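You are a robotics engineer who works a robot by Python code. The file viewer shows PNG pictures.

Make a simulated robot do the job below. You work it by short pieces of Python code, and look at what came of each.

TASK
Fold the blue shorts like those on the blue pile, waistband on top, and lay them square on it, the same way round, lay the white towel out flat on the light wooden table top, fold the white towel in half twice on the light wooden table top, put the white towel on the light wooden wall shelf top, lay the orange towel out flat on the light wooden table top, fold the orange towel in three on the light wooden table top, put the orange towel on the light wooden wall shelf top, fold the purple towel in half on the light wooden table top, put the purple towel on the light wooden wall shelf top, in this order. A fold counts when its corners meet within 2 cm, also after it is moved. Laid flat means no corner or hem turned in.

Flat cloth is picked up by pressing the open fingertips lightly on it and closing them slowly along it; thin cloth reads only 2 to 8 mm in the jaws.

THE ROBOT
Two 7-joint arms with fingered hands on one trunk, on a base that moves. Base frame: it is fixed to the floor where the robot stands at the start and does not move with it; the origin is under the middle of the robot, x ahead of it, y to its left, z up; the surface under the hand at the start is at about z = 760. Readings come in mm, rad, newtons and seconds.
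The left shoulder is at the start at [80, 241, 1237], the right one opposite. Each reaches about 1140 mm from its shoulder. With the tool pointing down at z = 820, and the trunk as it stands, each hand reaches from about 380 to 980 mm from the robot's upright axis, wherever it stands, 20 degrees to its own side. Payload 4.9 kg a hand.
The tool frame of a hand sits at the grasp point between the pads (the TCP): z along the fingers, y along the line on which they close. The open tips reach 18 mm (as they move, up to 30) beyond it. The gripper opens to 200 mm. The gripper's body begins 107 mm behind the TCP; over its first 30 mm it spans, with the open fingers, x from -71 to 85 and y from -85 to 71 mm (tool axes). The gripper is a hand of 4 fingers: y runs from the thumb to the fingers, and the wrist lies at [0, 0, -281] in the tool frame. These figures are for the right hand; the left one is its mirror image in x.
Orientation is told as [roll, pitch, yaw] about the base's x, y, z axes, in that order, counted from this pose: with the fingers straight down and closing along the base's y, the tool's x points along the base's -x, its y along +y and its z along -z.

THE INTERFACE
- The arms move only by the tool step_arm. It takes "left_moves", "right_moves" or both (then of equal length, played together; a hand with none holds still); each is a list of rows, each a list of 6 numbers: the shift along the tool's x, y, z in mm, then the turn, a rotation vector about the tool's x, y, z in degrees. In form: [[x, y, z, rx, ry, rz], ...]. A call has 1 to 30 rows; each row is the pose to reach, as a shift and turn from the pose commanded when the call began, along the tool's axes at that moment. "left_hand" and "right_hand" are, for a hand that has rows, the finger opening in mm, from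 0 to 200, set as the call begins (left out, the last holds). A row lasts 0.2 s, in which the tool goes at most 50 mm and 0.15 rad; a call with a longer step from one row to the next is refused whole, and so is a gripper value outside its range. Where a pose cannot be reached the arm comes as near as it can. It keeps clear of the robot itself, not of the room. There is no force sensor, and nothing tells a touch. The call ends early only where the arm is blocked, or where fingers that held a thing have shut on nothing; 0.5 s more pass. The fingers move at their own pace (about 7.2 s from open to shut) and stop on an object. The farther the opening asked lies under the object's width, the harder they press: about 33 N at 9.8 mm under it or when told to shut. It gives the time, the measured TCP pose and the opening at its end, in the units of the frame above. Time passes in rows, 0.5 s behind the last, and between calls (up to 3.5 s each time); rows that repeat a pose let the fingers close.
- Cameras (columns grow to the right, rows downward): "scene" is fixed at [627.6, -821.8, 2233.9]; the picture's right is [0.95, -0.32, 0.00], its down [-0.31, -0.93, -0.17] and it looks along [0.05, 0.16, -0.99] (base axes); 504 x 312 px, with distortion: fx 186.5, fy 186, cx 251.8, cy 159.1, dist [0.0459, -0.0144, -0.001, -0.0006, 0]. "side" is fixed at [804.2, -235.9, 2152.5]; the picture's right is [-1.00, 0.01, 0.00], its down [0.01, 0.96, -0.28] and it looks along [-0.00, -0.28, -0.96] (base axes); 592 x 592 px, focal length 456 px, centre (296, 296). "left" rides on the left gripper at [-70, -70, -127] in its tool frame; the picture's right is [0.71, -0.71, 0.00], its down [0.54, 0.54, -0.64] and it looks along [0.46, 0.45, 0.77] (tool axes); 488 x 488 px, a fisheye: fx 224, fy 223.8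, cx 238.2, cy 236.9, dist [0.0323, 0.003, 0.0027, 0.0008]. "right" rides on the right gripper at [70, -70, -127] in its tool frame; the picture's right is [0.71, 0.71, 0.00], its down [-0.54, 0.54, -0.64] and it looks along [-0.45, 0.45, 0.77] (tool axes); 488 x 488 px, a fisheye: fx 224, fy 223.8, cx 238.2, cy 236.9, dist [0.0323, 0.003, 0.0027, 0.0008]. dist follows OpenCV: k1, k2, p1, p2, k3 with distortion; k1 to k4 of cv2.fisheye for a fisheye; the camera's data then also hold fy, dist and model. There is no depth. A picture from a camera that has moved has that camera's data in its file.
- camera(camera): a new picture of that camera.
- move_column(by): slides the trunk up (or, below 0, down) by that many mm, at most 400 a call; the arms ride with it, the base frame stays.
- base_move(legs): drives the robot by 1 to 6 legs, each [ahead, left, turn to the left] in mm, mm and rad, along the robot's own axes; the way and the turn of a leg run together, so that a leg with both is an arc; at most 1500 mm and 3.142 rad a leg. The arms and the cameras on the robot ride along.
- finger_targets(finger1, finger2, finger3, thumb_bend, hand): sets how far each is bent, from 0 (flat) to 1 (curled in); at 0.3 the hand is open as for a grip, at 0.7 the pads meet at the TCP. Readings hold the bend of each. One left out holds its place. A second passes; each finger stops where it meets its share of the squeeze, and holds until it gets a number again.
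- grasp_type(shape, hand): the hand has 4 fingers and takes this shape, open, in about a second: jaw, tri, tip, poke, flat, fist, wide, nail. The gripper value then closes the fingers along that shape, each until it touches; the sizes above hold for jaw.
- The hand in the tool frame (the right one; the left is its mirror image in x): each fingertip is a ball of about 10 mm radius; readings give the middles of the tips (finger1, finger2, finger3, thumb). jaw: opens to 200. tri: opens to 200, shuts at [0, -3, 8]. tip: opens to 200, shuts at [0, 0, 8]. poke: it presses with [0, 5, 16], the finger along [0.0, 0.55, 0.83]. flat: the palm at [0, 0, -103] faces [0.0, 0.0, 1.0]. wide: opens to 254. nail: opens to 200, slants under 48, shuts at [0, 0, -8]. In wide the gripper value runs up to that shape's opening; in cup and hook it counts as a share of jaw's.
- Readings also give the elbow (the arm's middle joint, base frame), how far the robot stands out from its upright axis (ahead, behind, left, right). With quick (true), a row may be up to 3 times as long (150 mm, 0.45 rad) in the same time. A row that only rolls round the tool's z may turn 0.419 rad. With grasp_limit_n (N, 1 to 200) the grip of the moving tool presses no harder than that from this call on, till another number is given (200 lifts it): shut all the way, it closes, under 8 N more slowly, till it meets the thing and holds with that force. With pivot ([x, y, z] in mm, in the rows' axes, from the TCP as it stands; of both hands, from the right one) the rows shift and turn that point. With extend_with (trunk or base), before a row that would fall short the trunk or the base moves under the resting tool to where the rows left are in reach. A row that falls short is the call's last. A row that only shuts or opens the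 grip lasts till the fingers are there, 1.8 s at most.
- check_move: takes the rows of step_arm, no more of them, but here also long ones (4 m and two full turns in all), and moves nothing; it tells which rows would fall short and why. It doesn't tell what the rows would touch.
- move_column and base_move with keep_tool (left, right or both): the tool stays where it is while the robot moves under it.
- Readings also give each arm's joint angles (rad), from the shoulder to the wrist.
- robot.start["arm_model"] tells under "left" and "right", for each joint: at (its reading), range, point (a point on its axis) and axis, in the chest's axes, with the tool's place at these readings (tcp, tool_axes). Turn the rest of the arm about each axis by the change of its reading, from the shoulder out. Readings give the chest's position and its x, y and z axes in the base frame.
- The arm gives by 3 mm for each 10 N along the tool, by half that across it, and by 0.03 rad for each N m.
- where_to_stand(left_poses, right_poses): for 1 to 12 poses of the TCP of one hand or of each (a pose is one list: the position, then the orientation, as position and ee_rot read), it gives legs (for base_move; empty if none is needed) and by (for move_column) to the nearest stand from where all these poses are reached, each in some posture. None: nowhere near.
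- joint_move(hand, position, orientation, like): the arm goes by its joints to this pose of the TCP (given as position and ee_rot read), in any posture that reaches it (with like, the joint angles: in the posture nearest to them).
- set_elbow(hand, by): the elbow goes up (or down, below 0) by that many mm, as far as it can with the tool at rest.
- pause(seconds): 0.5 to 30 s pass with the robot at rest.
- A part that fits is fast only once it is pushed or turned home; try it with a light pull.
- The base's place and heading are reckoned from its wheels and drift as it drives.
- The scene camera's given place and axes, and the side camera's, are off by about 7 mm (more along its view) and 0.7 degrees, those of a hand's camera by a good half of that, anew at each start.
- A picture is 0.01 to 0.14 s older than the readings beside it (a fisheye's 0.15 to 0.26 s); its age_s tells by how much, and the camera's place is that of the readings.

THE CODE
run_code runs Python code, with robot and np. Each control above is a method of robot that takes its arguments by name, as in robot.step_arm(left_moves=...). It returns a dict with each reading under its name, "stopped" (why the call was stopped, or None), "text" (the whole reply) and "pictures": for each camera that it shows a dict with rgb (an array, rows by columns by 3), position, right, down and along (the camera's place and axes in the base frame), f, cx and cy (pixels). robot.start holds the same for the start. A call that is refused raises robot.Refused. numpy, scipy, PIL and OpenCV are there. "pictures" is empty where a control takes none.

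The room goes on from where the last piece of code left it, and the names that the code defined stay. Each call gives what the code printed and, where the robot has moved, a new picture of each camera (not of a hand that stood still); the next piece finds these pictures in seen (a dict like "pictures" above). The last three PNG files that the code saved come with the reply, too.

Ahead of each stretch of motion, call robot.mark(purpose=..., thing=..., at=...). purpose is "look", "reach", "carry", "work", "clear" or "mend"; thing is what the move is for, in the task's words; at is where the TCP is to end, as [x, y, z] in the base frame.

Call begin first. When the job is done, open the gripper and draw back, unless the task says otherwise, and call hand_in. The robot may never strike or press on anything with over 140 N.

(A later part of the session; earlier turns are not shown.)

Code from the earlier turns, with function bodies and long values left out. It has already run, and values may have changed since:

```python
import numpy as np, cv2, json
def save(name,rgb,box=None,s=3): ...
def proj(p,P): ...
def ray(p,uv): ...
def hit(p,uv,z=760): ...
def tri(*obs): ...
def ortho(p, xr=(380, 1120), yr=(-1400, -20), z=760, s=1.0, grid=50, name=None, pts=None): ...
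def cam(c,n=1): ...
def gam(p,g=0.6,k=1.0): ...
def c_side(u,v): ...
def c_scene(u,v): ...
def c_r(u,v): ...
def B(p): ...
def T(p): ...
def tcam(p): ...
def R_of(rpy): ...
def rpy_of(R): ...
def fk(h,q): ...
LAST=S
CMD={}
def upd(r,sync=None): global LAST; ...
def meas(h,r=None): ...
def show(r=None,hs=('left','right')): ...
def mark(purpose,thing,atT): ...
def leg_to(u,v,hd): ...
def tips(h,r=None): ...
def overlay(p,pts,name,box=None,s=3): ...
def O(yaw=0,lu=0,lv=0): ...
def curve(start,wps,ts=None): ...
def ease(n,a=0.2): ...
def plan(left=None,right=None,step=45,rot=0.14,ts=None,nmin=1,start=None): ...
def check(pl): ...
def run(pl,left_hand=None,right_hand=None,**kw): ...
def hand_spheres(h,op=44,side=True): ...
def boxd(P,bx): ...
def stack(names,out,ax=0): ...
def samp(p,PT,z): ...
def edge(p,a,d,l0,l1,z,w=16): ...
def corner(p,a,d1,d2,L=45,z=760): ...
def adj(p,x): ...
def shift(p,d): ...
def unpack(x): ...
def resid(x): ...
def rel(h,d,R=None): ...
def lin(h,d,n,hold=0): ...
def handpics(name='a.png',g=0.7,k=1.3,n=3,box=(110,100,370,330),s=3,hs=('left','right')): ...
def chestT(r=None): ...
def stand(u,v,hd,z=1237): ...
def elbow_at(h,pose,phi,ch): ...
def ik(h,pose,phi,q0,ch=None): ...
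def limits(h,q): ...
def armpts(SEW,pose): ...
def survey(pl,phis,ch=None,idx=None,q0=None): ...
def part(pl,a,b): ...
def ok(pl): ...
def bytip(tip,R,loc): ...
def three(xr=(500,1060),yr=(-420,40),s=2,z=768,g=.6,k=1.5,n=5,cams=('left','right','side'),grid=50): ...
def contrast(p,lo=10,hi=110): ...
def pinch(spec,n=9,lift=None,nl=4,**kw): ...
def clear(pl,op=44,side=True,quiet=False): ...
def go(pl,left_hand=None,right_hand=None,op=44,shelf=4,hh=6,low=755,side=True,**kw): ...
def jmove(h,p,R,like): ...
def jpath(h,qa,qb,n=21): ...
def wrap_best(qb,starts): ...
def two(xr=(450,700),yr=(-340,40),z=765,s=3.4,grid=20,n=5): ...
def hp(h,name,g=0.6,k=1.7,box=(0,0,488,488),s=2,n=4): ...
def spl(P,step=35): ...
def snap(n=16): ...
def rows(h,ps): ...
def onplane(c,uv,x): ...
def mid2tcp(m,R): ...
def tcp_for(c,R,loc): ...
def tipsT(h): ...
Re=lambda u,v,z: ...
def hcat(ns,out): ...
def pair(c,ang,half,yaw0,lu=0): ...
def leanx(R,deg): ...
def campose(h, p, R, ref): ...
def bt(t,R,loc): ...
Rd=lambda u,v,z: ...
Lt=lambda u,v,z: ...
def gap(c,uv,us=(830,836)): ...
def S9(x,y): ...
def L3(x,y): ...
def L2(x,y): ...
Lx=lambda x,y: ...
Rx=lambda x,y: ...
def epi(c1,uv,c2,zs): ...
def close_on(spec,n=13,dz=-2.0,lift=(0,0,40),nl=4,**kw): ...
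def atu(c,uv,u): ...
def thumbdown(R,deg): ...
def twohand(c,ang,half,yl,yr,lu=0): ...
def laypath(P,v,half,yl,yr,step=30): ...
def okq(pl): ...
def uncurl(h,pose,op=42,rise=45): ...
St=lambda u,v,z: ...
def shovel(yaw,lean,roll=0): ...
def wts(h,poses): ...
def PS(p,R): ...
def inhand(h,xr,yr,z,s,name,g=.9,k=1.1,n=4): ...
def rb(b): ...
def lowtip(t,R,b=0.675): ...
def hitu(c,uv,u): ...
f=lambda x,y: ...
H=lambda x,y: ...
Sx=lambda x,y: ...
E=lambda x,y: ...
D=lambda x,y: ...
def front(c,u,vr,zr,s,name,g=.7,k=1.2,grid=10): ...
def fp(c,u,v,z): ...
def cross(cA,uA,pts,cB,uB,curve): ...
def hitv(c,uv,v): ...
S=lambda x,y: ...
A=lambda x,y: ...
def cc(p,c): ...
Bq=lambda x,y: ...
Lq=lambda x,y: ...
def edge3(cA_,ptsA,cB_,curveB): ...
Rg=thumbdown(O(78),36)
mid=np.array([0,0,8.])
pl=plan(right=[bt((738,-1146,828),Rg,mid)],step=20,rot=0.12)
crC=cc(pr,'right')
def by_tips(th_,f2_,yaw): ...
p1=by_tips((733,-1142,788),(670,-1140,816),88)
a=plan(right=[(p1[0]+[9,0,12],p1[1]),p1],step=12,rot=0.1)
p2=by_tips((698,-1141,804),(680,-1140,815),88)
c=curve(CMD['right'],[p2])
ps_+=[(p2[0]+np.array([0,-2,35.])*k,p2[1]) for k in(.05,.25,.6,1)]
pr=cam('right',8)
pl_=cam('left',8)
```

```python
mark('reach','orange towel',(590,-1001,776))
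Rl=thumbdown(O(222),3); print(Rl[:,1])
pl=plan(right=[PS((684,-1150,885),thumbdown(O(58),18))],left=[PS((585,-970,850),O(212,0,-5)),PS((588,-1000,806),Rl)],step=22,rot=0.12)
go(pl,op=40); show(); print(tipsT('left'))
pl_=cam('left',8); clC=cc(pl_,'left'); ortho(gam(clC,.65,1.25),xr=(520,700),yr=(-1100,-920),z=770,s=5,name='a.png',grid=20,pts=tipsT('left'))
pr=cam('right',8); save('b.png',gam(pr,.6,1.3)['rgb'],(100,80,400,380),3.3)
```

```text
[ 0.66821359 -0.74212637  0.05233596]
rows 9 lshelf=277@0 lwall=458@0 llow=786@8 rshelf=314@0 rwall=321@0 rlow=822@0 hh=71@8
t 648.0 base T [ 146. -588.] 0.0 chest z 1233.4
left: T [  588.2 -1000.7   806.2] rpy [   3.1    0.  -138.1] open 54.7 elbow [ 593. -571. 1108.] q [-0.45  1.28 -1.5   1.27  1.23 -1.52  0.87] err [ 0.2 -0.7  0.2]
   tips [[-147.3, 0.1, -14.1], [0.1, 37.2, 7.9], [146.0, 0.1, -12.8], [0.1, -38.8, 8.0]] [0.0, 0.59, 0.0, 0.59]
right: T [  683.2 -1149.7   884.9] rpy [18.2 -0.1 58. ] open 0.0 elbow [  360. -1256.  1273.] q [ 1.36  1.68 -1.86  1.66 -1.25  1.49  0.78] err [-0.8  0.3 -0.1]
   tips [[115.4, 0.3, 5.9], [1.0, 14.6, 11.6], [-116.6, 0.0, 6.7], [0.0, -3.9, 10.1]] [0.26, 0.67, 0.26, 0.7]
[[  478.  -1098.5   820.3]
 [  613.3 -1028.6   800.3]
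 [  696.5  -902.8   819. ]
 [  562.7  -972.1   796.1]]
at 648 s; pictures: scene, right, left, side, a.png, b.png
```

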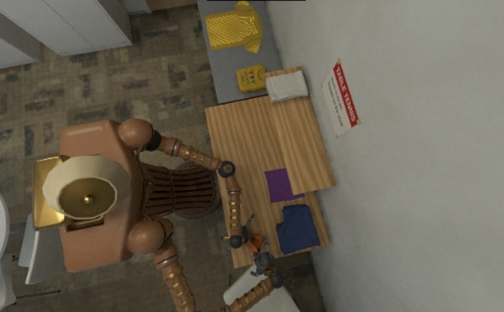

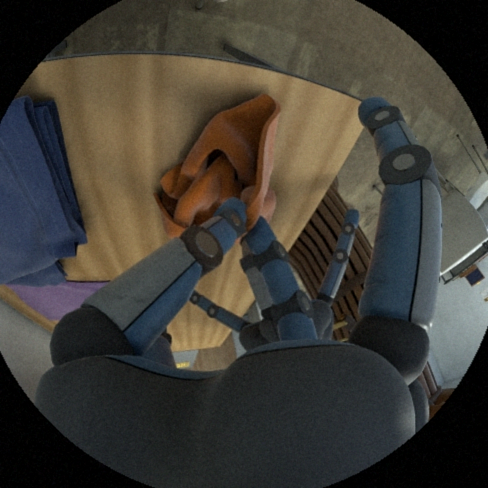

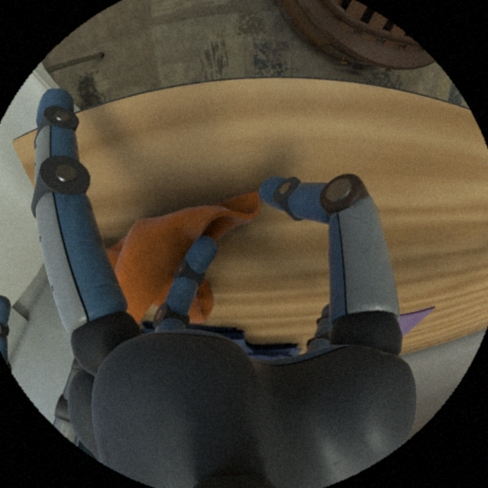

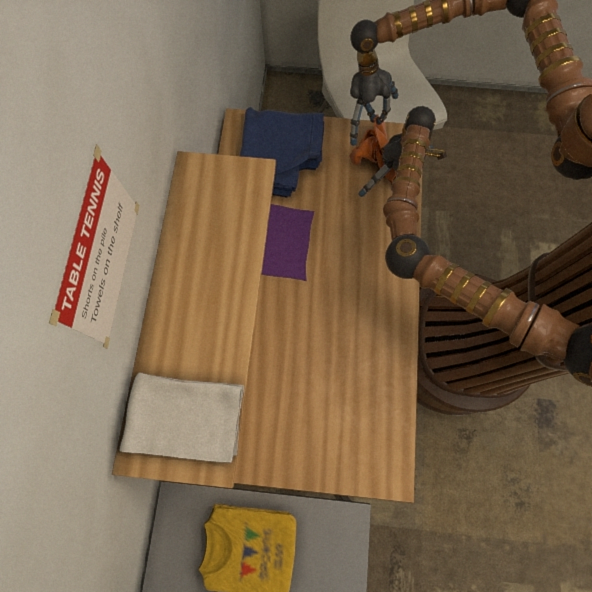

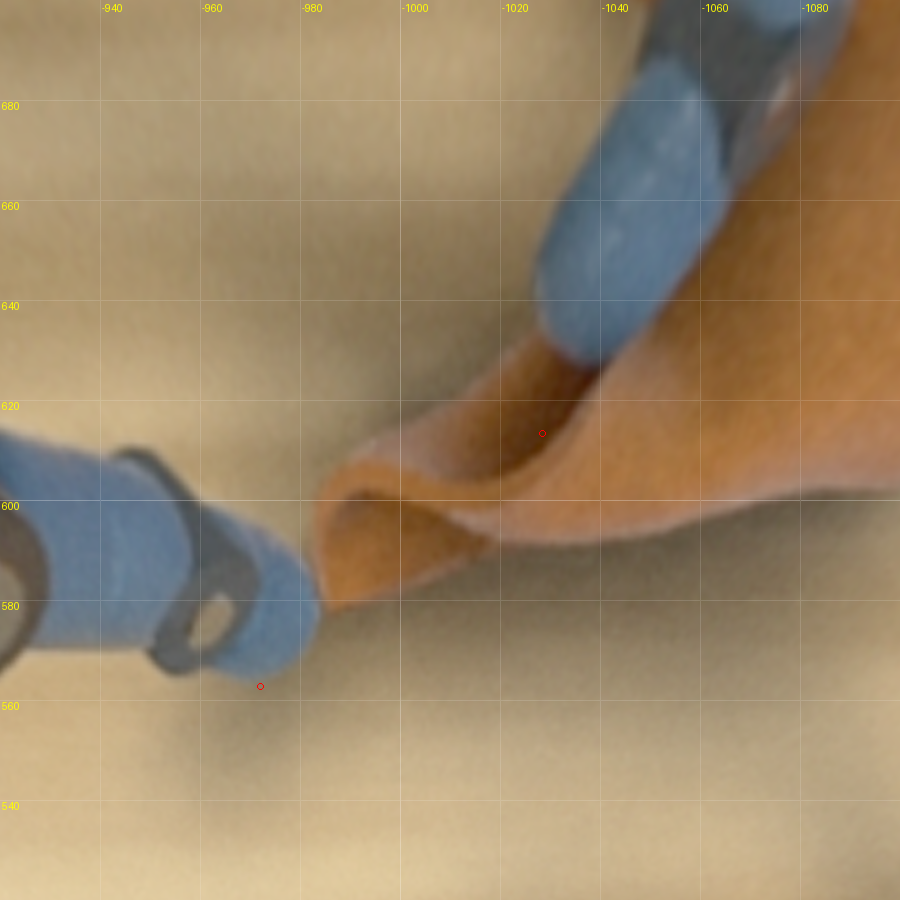

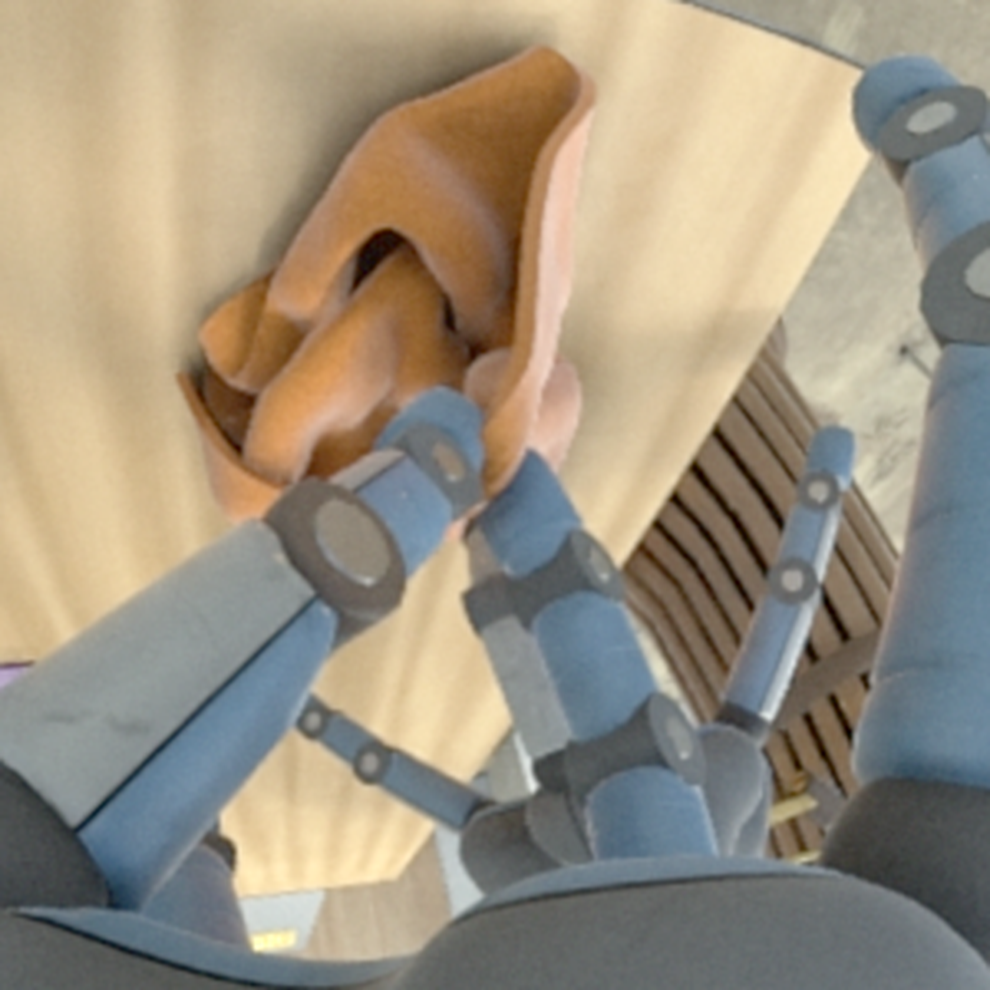

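```python
pl=plan(left=[PS((589,-999,776.3),Rl)],step=10)
run(pl); print(meas('left')[0])
y=Rl[:,1].copy(); y[2]=0
close_on({'left':y*17},n=12,dz=-1.0,lift=(-2,6,34),nl=3); show()
pl_=cam('left',8); save('a.png',gam(pl_,.6,1.3)['rgb'],(80,130,330,380),4)
pr=cam('right',8); save('b.png',gam(pr,.6,1.3)['rgb'],(100,80,400,380),3.3)
```

```text
[ 589.16356213 -999.5759086   781.7       ]
t 652.7 base T [ 146. -588.] 0.0 chest z 1233.5
left: T [  598.9 -1006.3   809.1] rpy [   3.1    0.  -138.1] open 16.3 elbow [ 592. -577. 1115.] q [-0.47  1.3  -1.5   1.23  1.24 -1.5   0.85] err [ 0.6 -0.7  0. ]
   tips [[-123.1, 0.3, 3.3], [0.2, 21.5, 3.2], [123.1, -0.4, 4.6], [0.2, 1.6, 3.8]] [0.21, 0.68, 0.21, 0.7]
right: T [  683.3 -1149.6   884.9] rpy [18.2 -0.1 58.1] open 0.0 elbow [  360. -1256.  1273.] q [ 1.36  1.68 -1.86  1.66 -1.25  1.49  0.78] err [-0.7  0.4 -0.1]
   tips [[115.4, 0.3, 5.9], [1.0, 14.6, 11.6], [-116.6, 0.0, 6.7], [0.0, -3.9, 10.1]] [0.26, 0.67, 0.26, 0.7]
at 655 s; pictures: scene, left, side, a.png, b.png
```

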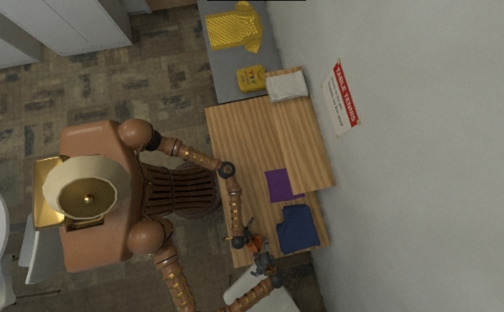

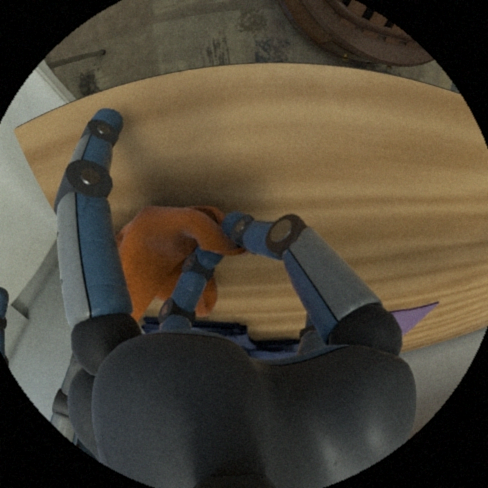

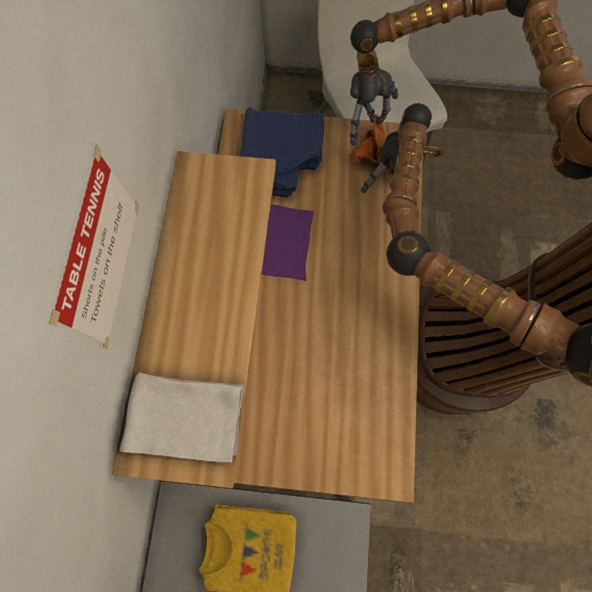

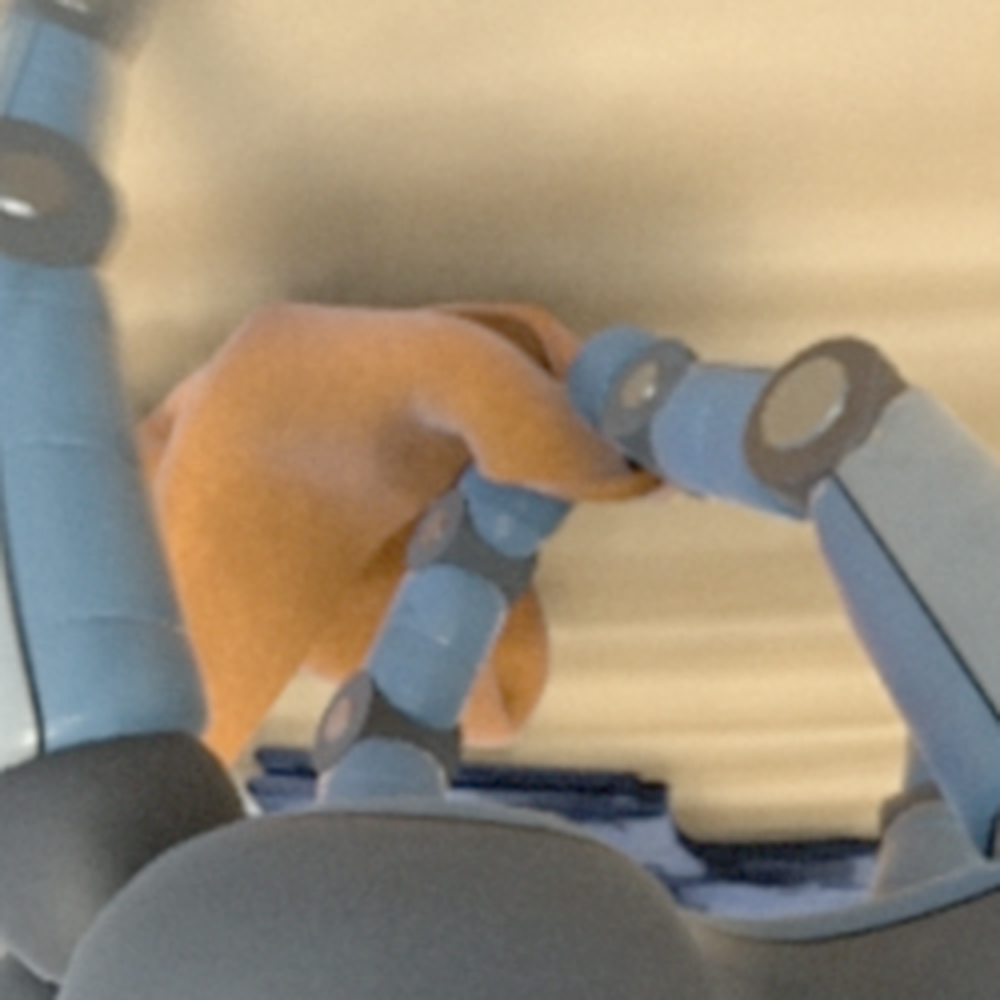

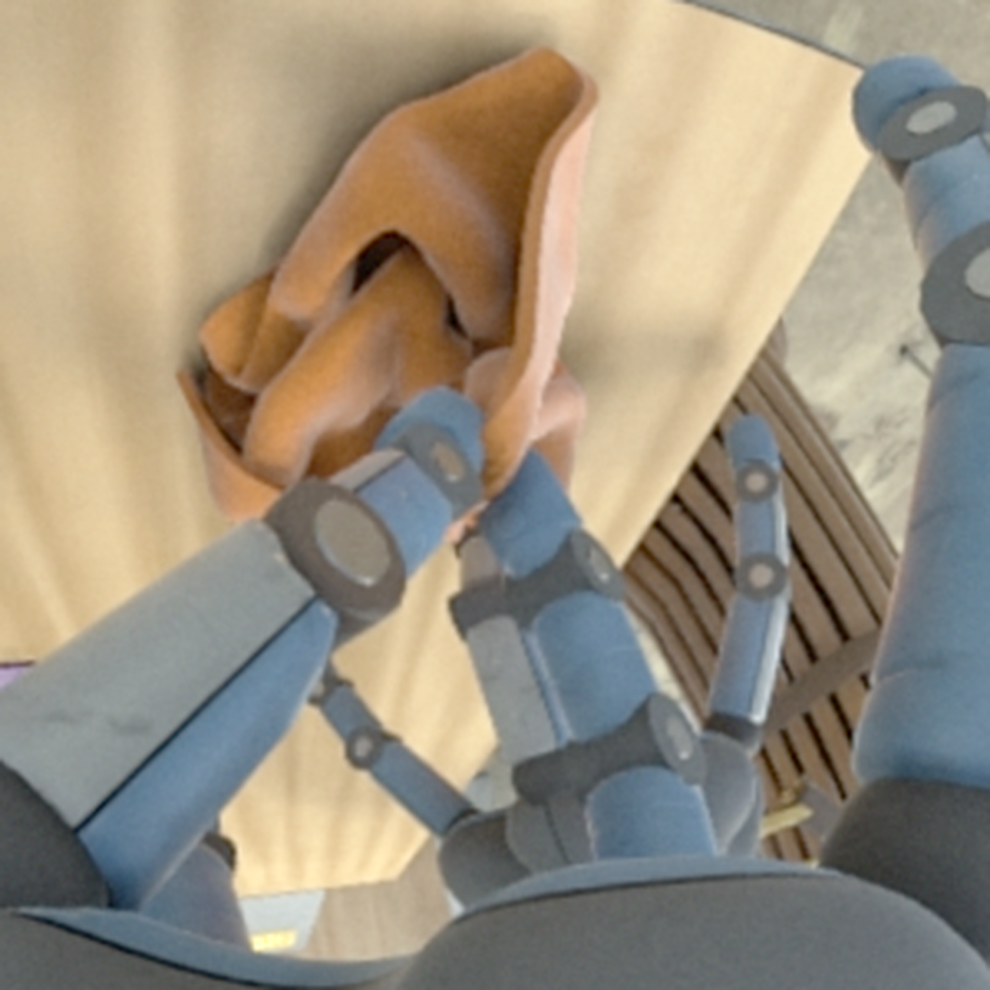

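```python
mark('carry','orange towel',(600,-520,1230))
L=[PS((600,-950,900),O(243,0,-5)),PS((620,-800,1040),O(275,0,-8)),PS((620,-560,1180),O(305,8,-9)),PS((600,-330,1235),O(315,10,-9))]
Rr=[PS((660,-1120,950),O(54,-6,8)),PS((640,-985,1060),O(48,0,8)),PS((622,-755,1180),O(42,8,9)),PS((600,-528,1235),O(38,10,9))]
pl=plan(left=L,right=Rr,ts=[0,1,2.3,4,5.4],step=30,rot=0.12)
d=[round(float(np.linalg.norm(a[0]-b[0]))) for a,b in zip(pl['left'],pl['right'])]; print(d)
clear(pl,10,side=True); check(pl)
survey(pl,{'left':70,'right':70})
```

```text
[184, 184, 184, 184, 184, 184, 185, 186, 188, 189, 189, 188, 187, 187, 186, 187, 188, 189, 190, 191, 192, 192, 193, 194, 194, 195, 196, 196, 197, 197, 197, 198, 198, 198, 198, 198, 198]
rows 37 lshelf=251@14 lwall=485@29 llow=794@0 rshelf=196@18 rwall=403@0 rlow=866@0 hh=-6@29
every row is in reach
left fingertips at the last pose, as now bent (base frame): [[633.0, -480.0, 1256.0], [578.0, -379.0, 1232.0], [488.0, -301.0, 1201.0], [563.0, -391.0, 1231.0]]
right fingertips at the last pose, as now bent (base frame): [[445.0, -646.0, 1202.0], [533.0, -574.0, 1224.0], [637.0, -527.0, 1256.0], [544.0, -590.0, 1225.0]]
0: l [-0.52  1.6  -1.96  1.21  1.7  -1.18  0.88] lim[] E[ 596. -601. 1231.] shelf 350 | r [ 1.35  1.73 -1.91  1.65 -1.21  1.44  0.76] lim[] E[  366. -1253.  1289.] shelf 430 | dist 205
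7: l [-0.36  1.72 -1.9   1.45  1.75 -1.18  1.23] lim[] E[ 628. -539. 1285.] shelf 343 | r [ 1.48  1.82 -1.82  1.88 -1.22  1.33  0.91] lim[] E[  309. -1260.  1334.] shelf 442 | dist 207
14: l [ 0.01  1.91 -1.72  1.81  1.85 -1.22  1.75] lim[] E[ 650. -382. 1375.] shelf 367 | r [ 1.53  1.96 -1.6   2.15 -1.12  1.28  1.27] lim[] E[  289. -1241.  1403.] shelf 429 | dist 214
21: l [ 0.47  2.05 -1.43  2.13  1.95 -1.29  2.12] lim[] E[ 595. -206. 1445.] shelf 451 | r [ 1.41  2.06 -1.3   2.31 -1.02  1.24  1.73] lim[] E[  330. -1207.  1455.] shelf 457 | dist 223
28: l [ 1.06  2.12 -1.13  2.28  2.13 -1.31  2.04] lim[] E[ 440.  -41. 1481.] shelf 516 | r [ 0.99  2.12 -1.14  2.28 -1.02  1.32  2.28] lim[] E[  465. -1120.  1480.] shelf 516 | dist 229
36: l [ 1.54  2.14 -1.03  2.29  2.29 -1.31  1.69] lim[2] E[ 269.   17. 1491.] shelf 551 | r [ 0.54  2.14 -1.2   2.11 -1.09  1.42  2.6 ] lim[2] E[ 563. -986. 1488.] shelf 537 | dist 230
at 655 s; pictures: scene, side
```

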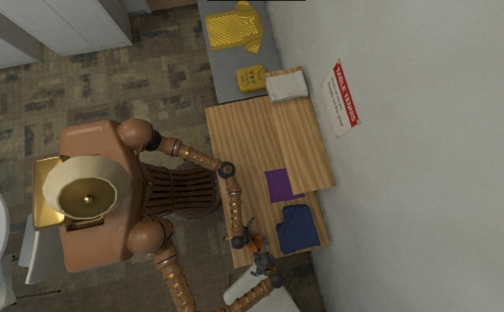

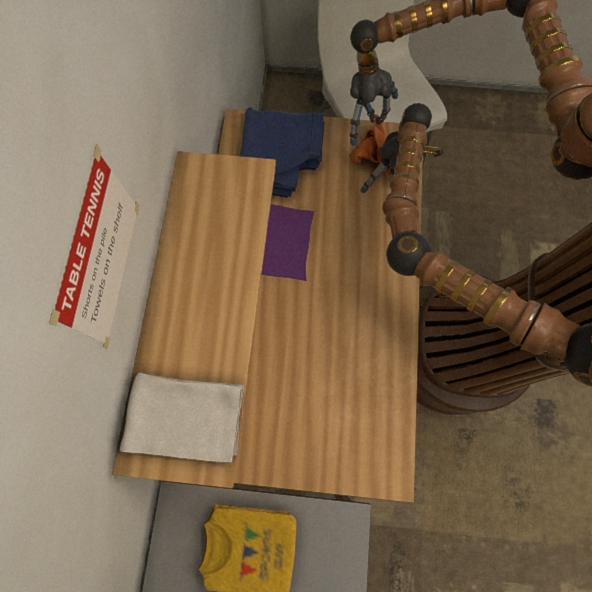

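```python
_hs=hand_spheres
def hand_spheres(h,op=44,side=True):
    if side!='now': return _hs(h,op,side)
    sx=1 if h=='right' else -1; s=[]
    for t in LAST[h+'_fingertips']:
        t=np.array(t,float); r=np.hypot(t[0],t[1])
        d=np.array([np.sign(t[0]),0.]) if abs(t[0])>abs(t[1]) and r>30 else None
        s.append((t,d))
    out=[]
    for i,(t,d) in enumerate(s):
        if d is None: d=np.array([0,1.]) if i==1 else np.array([0,-1.])
        rt=t[:2]@d
        for k in np.linspace(0,1,7):
            rr=50+(rt-50)*k+(14+max(0,60-rt)*0.3)*np.sin(np.pi*k); out.append([d[0]*rr,d[1]*rr,-108+(t[2]+108)*k,13-3*k])
    return np.vstack([out,_hs(h,op,True)[24:]])
L=[PS((592,-965,890),O(262,0,-6)),PS((585,-850,1010),O(310,0,-8)),PS((608,-580,1170),O(325,8,-9)),PS((600,-335,1230),O(325,10,-9))]
Rr=[PS((672,-1130,945),O(54,-6,8)),PS((665,-1020,1035),O(48,0,8)),PS((632,-773,1172),O(40,8,9)),PS((600,-533,1230),O(36,10,9))]
pl=plan(left=L,right=Rr,ts=[0,1.2,2.6,4.3,5.7],step=32,rot=0.13)
d=[round(float(np.linalg.norm(a[0]-b[0]))) for a,b in zip(pl['left'],pl['right'])]; print(d)
go(pl,side='now',hh=10); show()
ps=cam('side',4); save('a.png',gam(ps,.8,1.1)['rgb'],(300,200,520,450),4)
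pl_=cam('left',4); save('b.png',gam(pl_,.6,1.3)['rgb'],None,2)
pr=cam('right',4); save('c.png',gam(pr,.6,1.3)['rgb'],None,2)
```

```text
[184, 184, 184, 184, 185, 185, 186, 187, 188, 190, 191, 193, 193, 193, 193, 192, 191, 190, 190, 190, 189, 189, 189, 189, 189, 190, 190, 191, 193, 194, 195, 196, 196, 197, 197, 198, 198, 198, 198, 198, 198, 198, 198]
rows 43 lshelf=230@27 lwall=482@30 llow=802@0 rshelf=196@24 rwall=402@0 rlow=872@0 hh=26@26
t 669.3 base T [ 146. -588.] 0.0 chest z 1233.5
left: T [ 599.8 -334.7 1230.2] rpy [ -1.5 -13.4 -34.6] open 16.0 elbow [ 392.   55. 1341.] q [ 1.24  1.75 -0.88  2.31  2.08 -1.71  2.18] err [-0.2  0.3  0.2]
   tips [[-115.8, 0.3, 6.7], [-4.5, 21.3, 3.7], [121.2, 0.7, 5.0], [0.2, 1.6, 3.8]] [0.26, 0.68, 0.22, 0.7]
right: T [ 598.4 -532.2 1229.8] rpy [  1.5 -13.2  36. ] open 0.0 elbow [ 598. -982. 1433.] q [ 0.49  1.99 -1.12  2.13 -1.18  1.57  2.71] err [-1.6  0.8 -0.2]
   tips [[115.4, 0.3, 5.9], [2.1, 14.1, 11.6], [-116.6, 0.0, 6.7], [-0.1, -5.2, 11.1]] [0.26, 0.67, 0.26, 0.7]
at 671 s; pictures: scene, right, left, side, a.png, b.png, c.png
```

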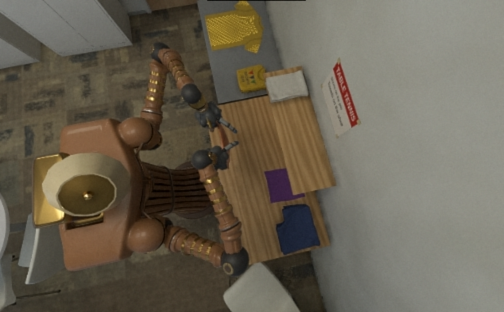

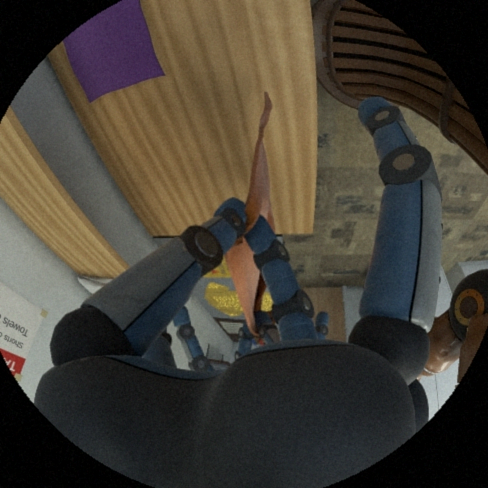

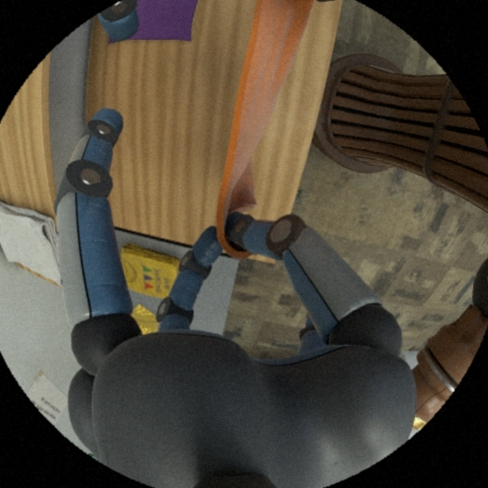

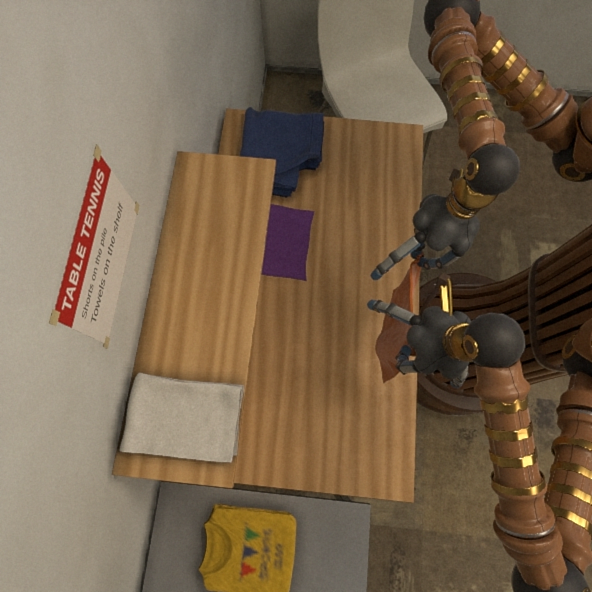

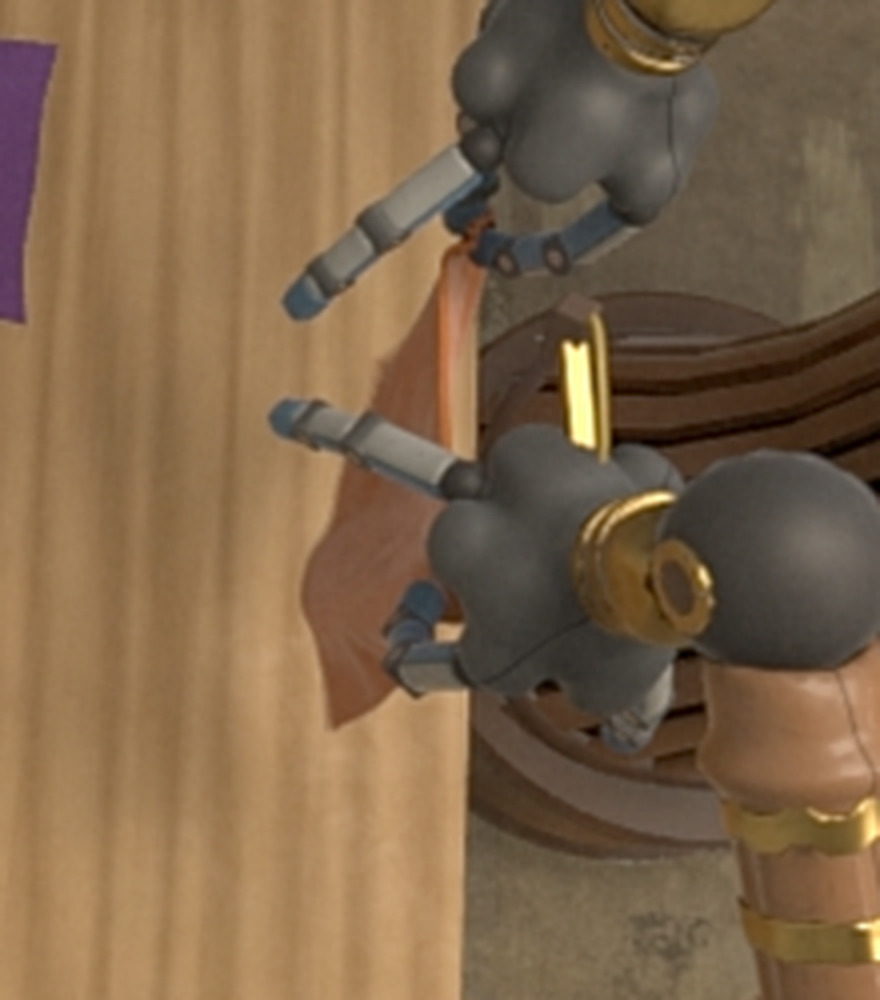

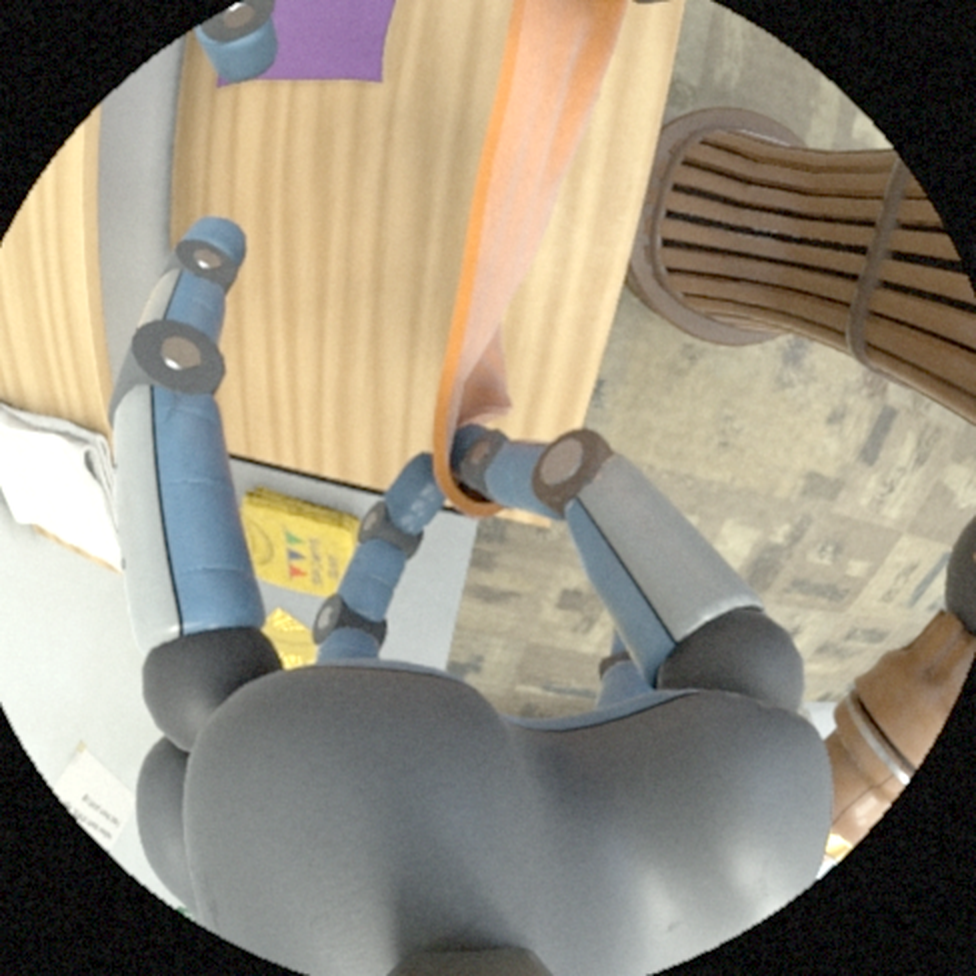

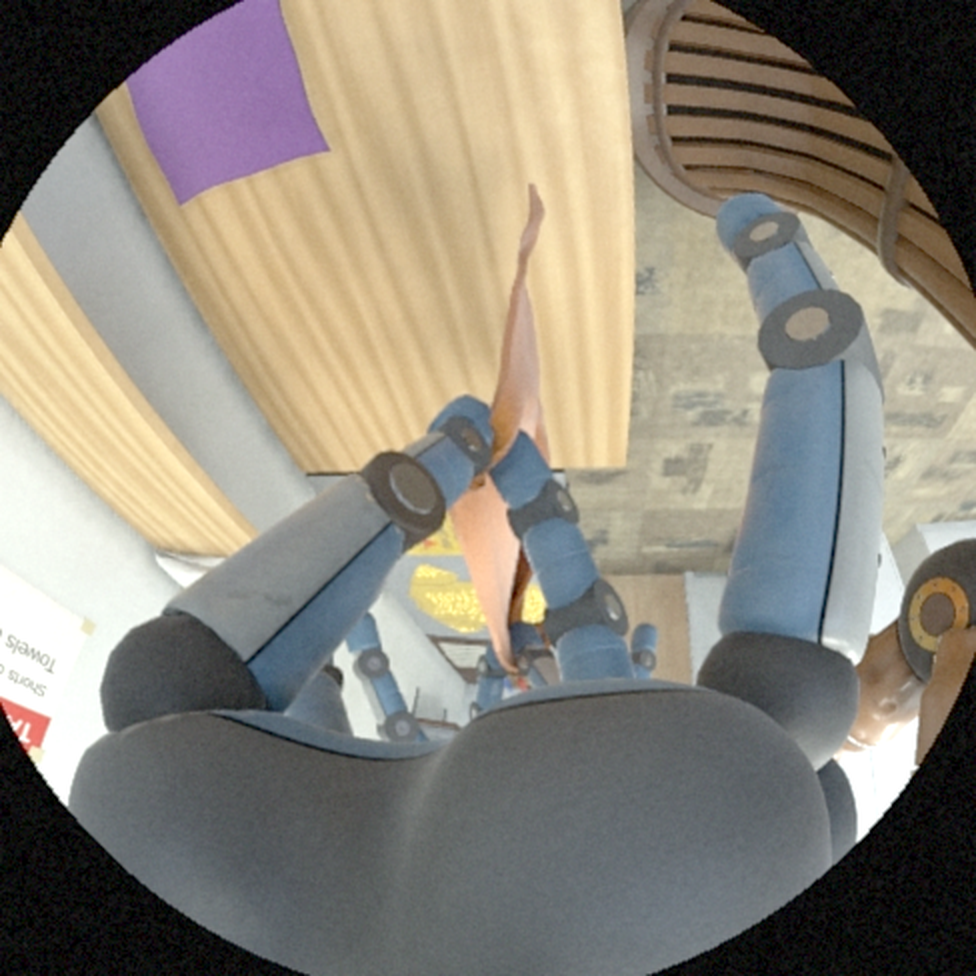

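```python
ps=cam('side',6); cs=cc(ps,'side'); cl=cc(cam('left',6),'left'); cr=cc(cam('right',6),'right'); pc=cam('scene',10); csn=cc(pc,'scene')
Sd=lambda x,y:(300+x/4,200+y/4)
print('RB',tri((cr,H(532,183)),(cs,Sd(380,362))))
print('LB',tri((cl,H(511,407)),(cs,Sd(333,728))))
print(tipsT('left'),tipsT('right'))
save('a.png',gam(ps,.7,1.2)['rgb'],(365,240,435,390),8)
save('b.png',gam(pc,.7,1.2)['rgb'],(185,90,255,190),10)
save('c.png',gam(cl,.6,1.3)['rgb'],(190,150,300,280),8)
```

```text
RB (array([ 589.95129427, -546.30186556,  926.30098078]), [0.1818840499706667, 0.18188404997080967])
LB (array([ 603.58481352, -273.86578116, 1000.71883404]), [18.17427782709946, 18.174277827099026])
[[ 693.8 -399.5 1250.5]
 [ 616.2 -320.3 1227.1]
 [ 504.  -268.  1197.2]
 [ 601.2 -333.9 1226.4]] [[ 508.3 -597.  1197.8]
 [ 590.3 -520.2 1218.4]
 [ 691.4 -464.4 1249.9]
 [ 603.4 -534.6 1218.9]]
at 671 s; pictures: a.png, b.png, c.png
```

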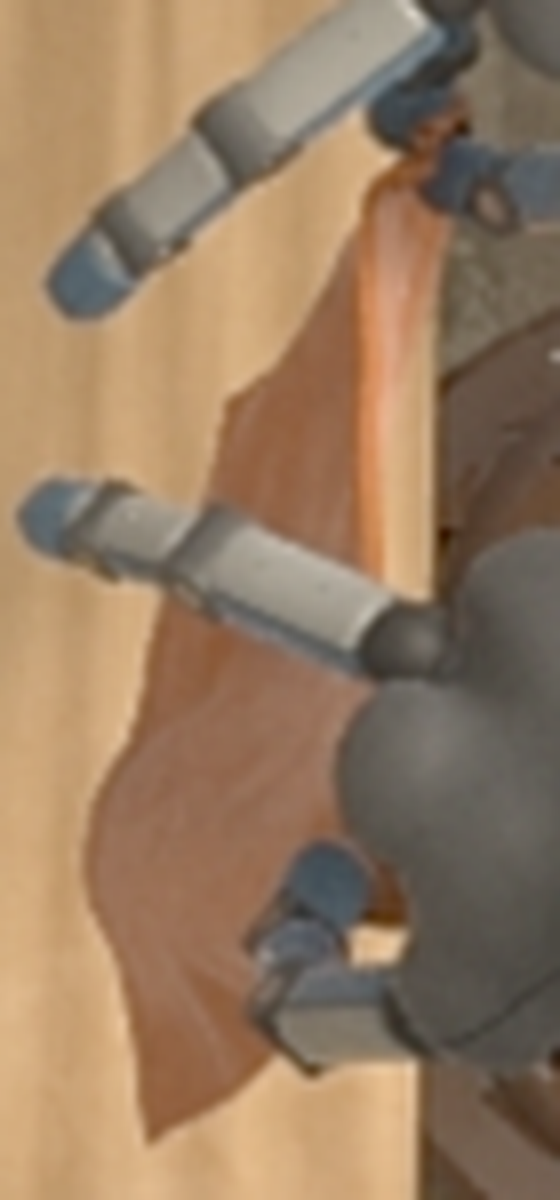

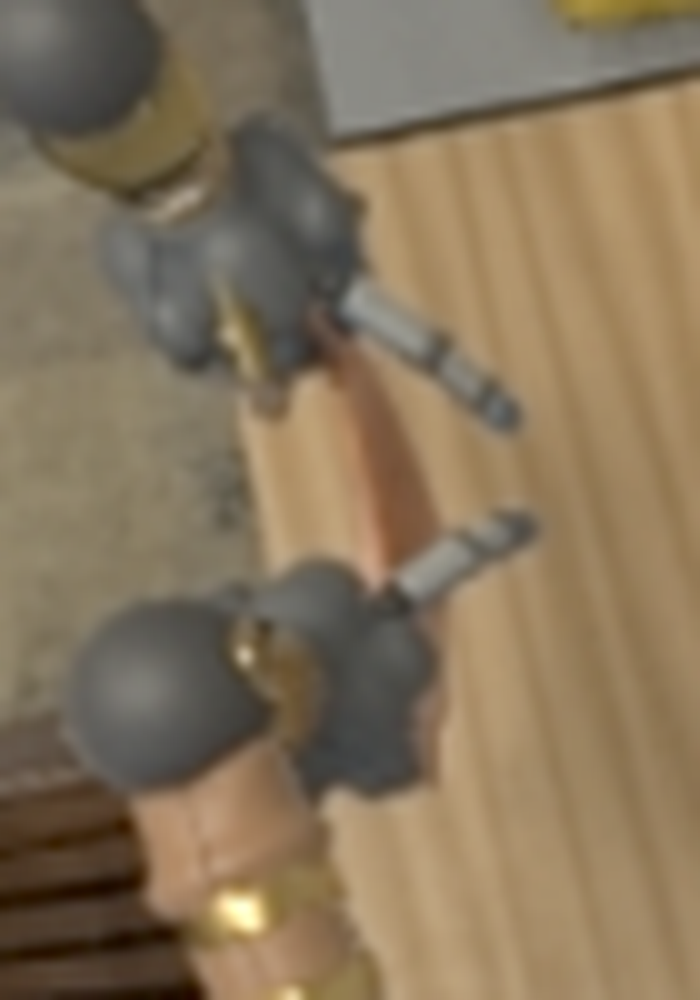

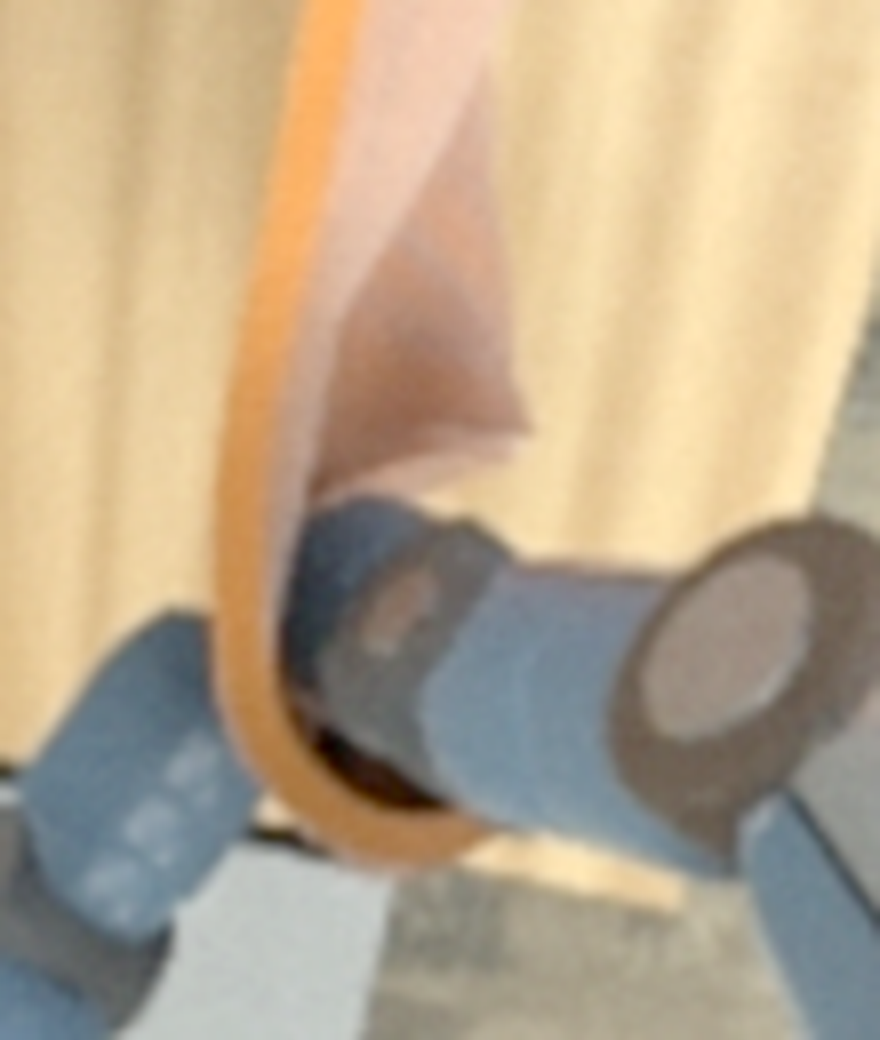

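```python
mark('work','orange towel',(800,-545,806))
P=[(520,1170,2),(452,1080,-9),(447,990,-10),(455,915,-9),(520,850,-4),(640,818,0),(800,806,0)]
yl=[325,325,325,325,324,322,320]; yr=[38,41,42,42,42,40,40]
L=[PS((u,-347,z),O(a,lu,-8)) for (u,z,lu),a in zip(P,yl)]
Rr=[PS((u,-545,z),O(a,lu,8)) for (u,z,lu),a in zip(P,yr)]
L[-1]=PS((796,-347,806),O(320,0,-4)); Rr[-1]=PS((804,-545,808),O(40,0,4))
pl=plan(left=L,right=Rr,step=30)
clear(pl,side='now'); check(pl)
```

```text
rows 34 lshelf=101@33 lwall=305@33 llow=790@29 rshelf=93@33 rwall=297@33 rlow=791@29 hh=25@33
left hand would fall short: row 8, 9, 10, 11, 12, 13, 14, 15, 16, 17, 18, 19, 20 (row 8: joint 4 at its end (1 is at the shoulder); short by 11.0 mm and 0.017 rad; another posture of the arm reaches the last pose; with extend_with the robot looks for a place from which the rows are in reach)
left fingertips at the last pose, as now bent (base frame): [[836.0, -513.0, 806.0], [773.0, -418.0, 802.0], [671.0, -343.0, 795.0], [757.0, -428.0, 802.0]]
right fingertips at the last pose, as now bent (base frame): [[645.0, -691.0, 797.0], [732.0, -615.0, 798.0], [837.0, -561.0, 807.0], [744.0, -630.0, 797.0]]
at 671 s; pictures: scene, side
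```

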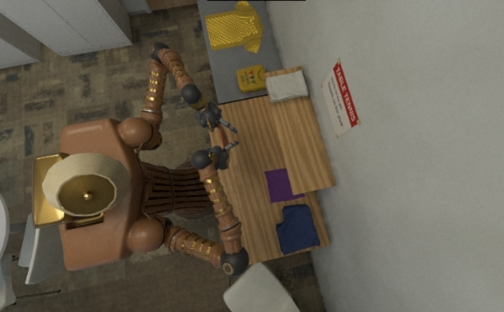

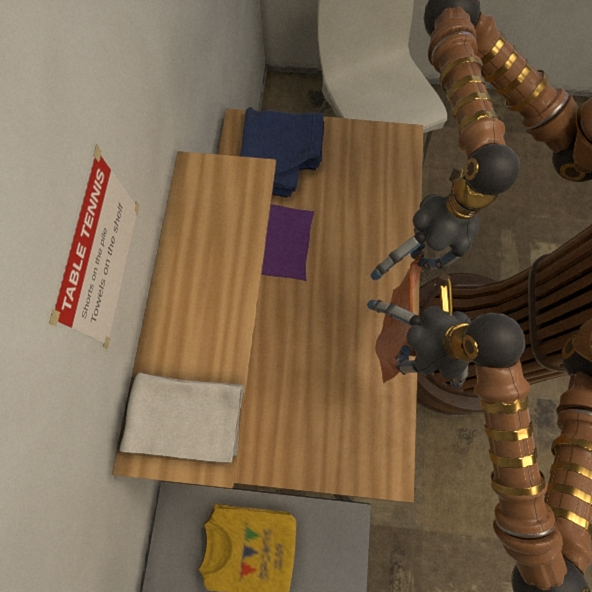

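```python
r=upd(robot.base_move(legs=[leg_to(55,-460,0)],keep_tool='both'),['left','right']); show()
pl=plan(left=L,right=Rr,step=30)
clear(pl,side='now'); check(pl)
print(np.linalg.norm(CMD['left'][0]-CMD['right'][0]))
```

```text
t 675.3 base T [  55. -468.] 0.0 chest z 1232.9
left: T [ 600.5 -337.3 1229.8] rpy [ -1.4 -13.3 -34.6] open 16.0 elbow [ 422.   84. 1390.] q [ 0.9   1.89 -1.08  2.11  1.96 -1.61  2.29] err [0. 0. 0.]
   tips [[-115.8, 0.3, 6.7], [-4.5, 21.3, 3.7], [121.2, 0.7, 5.0], [0.2, 1.6, 3.8]] [0.26, 0.68, 0.22, 0.7]
right: T [ 599.3 -534.4 1230. ] rpy [  1.4 -13.2  36. ] open 0.0 elbow [ 470. -966. 1378.] q [ 0.76  1.86 -1.08  2.08 -1.22  1.66  2.38] err [0. 0. 0.]
   tips [[115.4, 0.3, 5.9], [2.1, 14.1, 11.6], [-116.6, 0.0, 6.7], [-0.1, -5.2, 11.1]] [0.26, 0.67, 0.26, 0.7]
rows 34 lshelf=101@33 lwall=305@33 llow=790@29 rshelf=93@33 rwall=297@33 rlow=791@29 hh=25@33
every row is in reach
left fingertips at the last pose, as now bent (base frame): [[836.0, -514.0, 805.0], [773.0, -418.0, 802.0], [671.0, -343.0, 795.0], [757.0, -429.0, 802.0]]
right fingertips at the last pose, as now bent (base frame): [[646.0, -690.0, 797.0], [733.0, -615.0, 798.0], [838.0, -561.0, 807.0], [745.0, -629.0, 797.0]]
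197.13155505905192
at 676 s; pictures: scene, side
```

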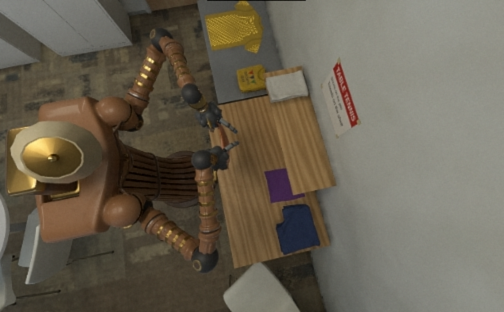

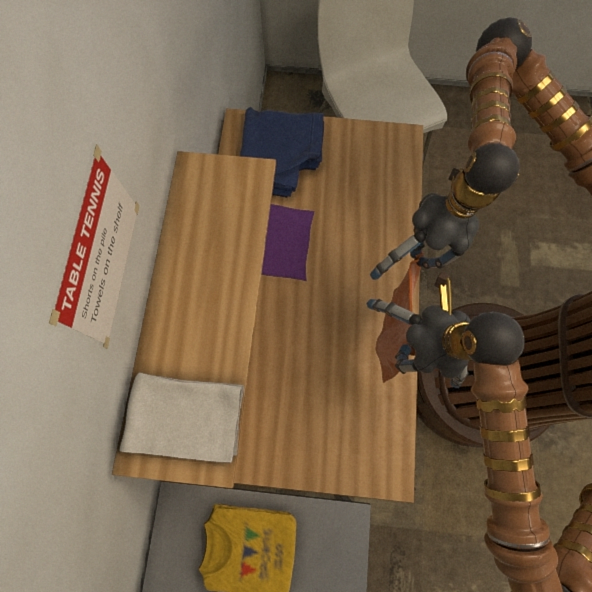

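```python
go(pl,side='now'); show()
cs=cc(cam('side',6),'side'); ortho(gam(cs,.8,1.15),xr=(440,900),yr=(-660,-230),z=763,s=2.2,name='a.png')
pl_=cam('left',4); save('b.png',gam(pl_,.6,1.3)['rgb'],None,2)
pr=cam('right',4); save('c.png',gam(pr,.6,1.3)['rgb'],None,2)
```

```text
rows 34 lshelf=101@33 lwall=305@33 llow=790@29 rshelf=93@33 rwall=297@33 rlow=791@29 hh=25@33
t 684.5 base T [  55. -468.] 0.0 chest z 1232.9
left: T [ 796.9 -347.3  805.7] rpy [ -3.3  -2.6 -40.1] open 16.0 elbow [ 530.  -17. 1176.] q [ 0.56  1.46 -1.77  1.52  1.51 -1.31  1.83] err [ 0.9 -0.3 -0.3]
   tips [[-115.8, 0.3, 6.7], [-2.8, 21.0, 3.4], [121.2, 0.7, 5.0], [-0.5, 2.5, 4.5]] [0.26, 0.68, 0.22, 0.7]
right: T [ 804.1 -543.8  808.1] rpy [ 3.3 -2.6 39.8] open 0.0 elbow [ 540. -883. 1160.] q [ 0.51  1.42 -1.71  1.48 -1.67  1.36  1.86] err [0.1 1.2 0.1]
   tips [[115.4, 0.3, 5.9], [2.1, 14.1, 11.6], [-116.6, 0.0, 6.7], [0.4, -5.2, 11.7]] [0.26, 0.67, 0.26, 0.7]
at 685 s; pictures: scene, right, left, side, a.png, b.png, c.png
```

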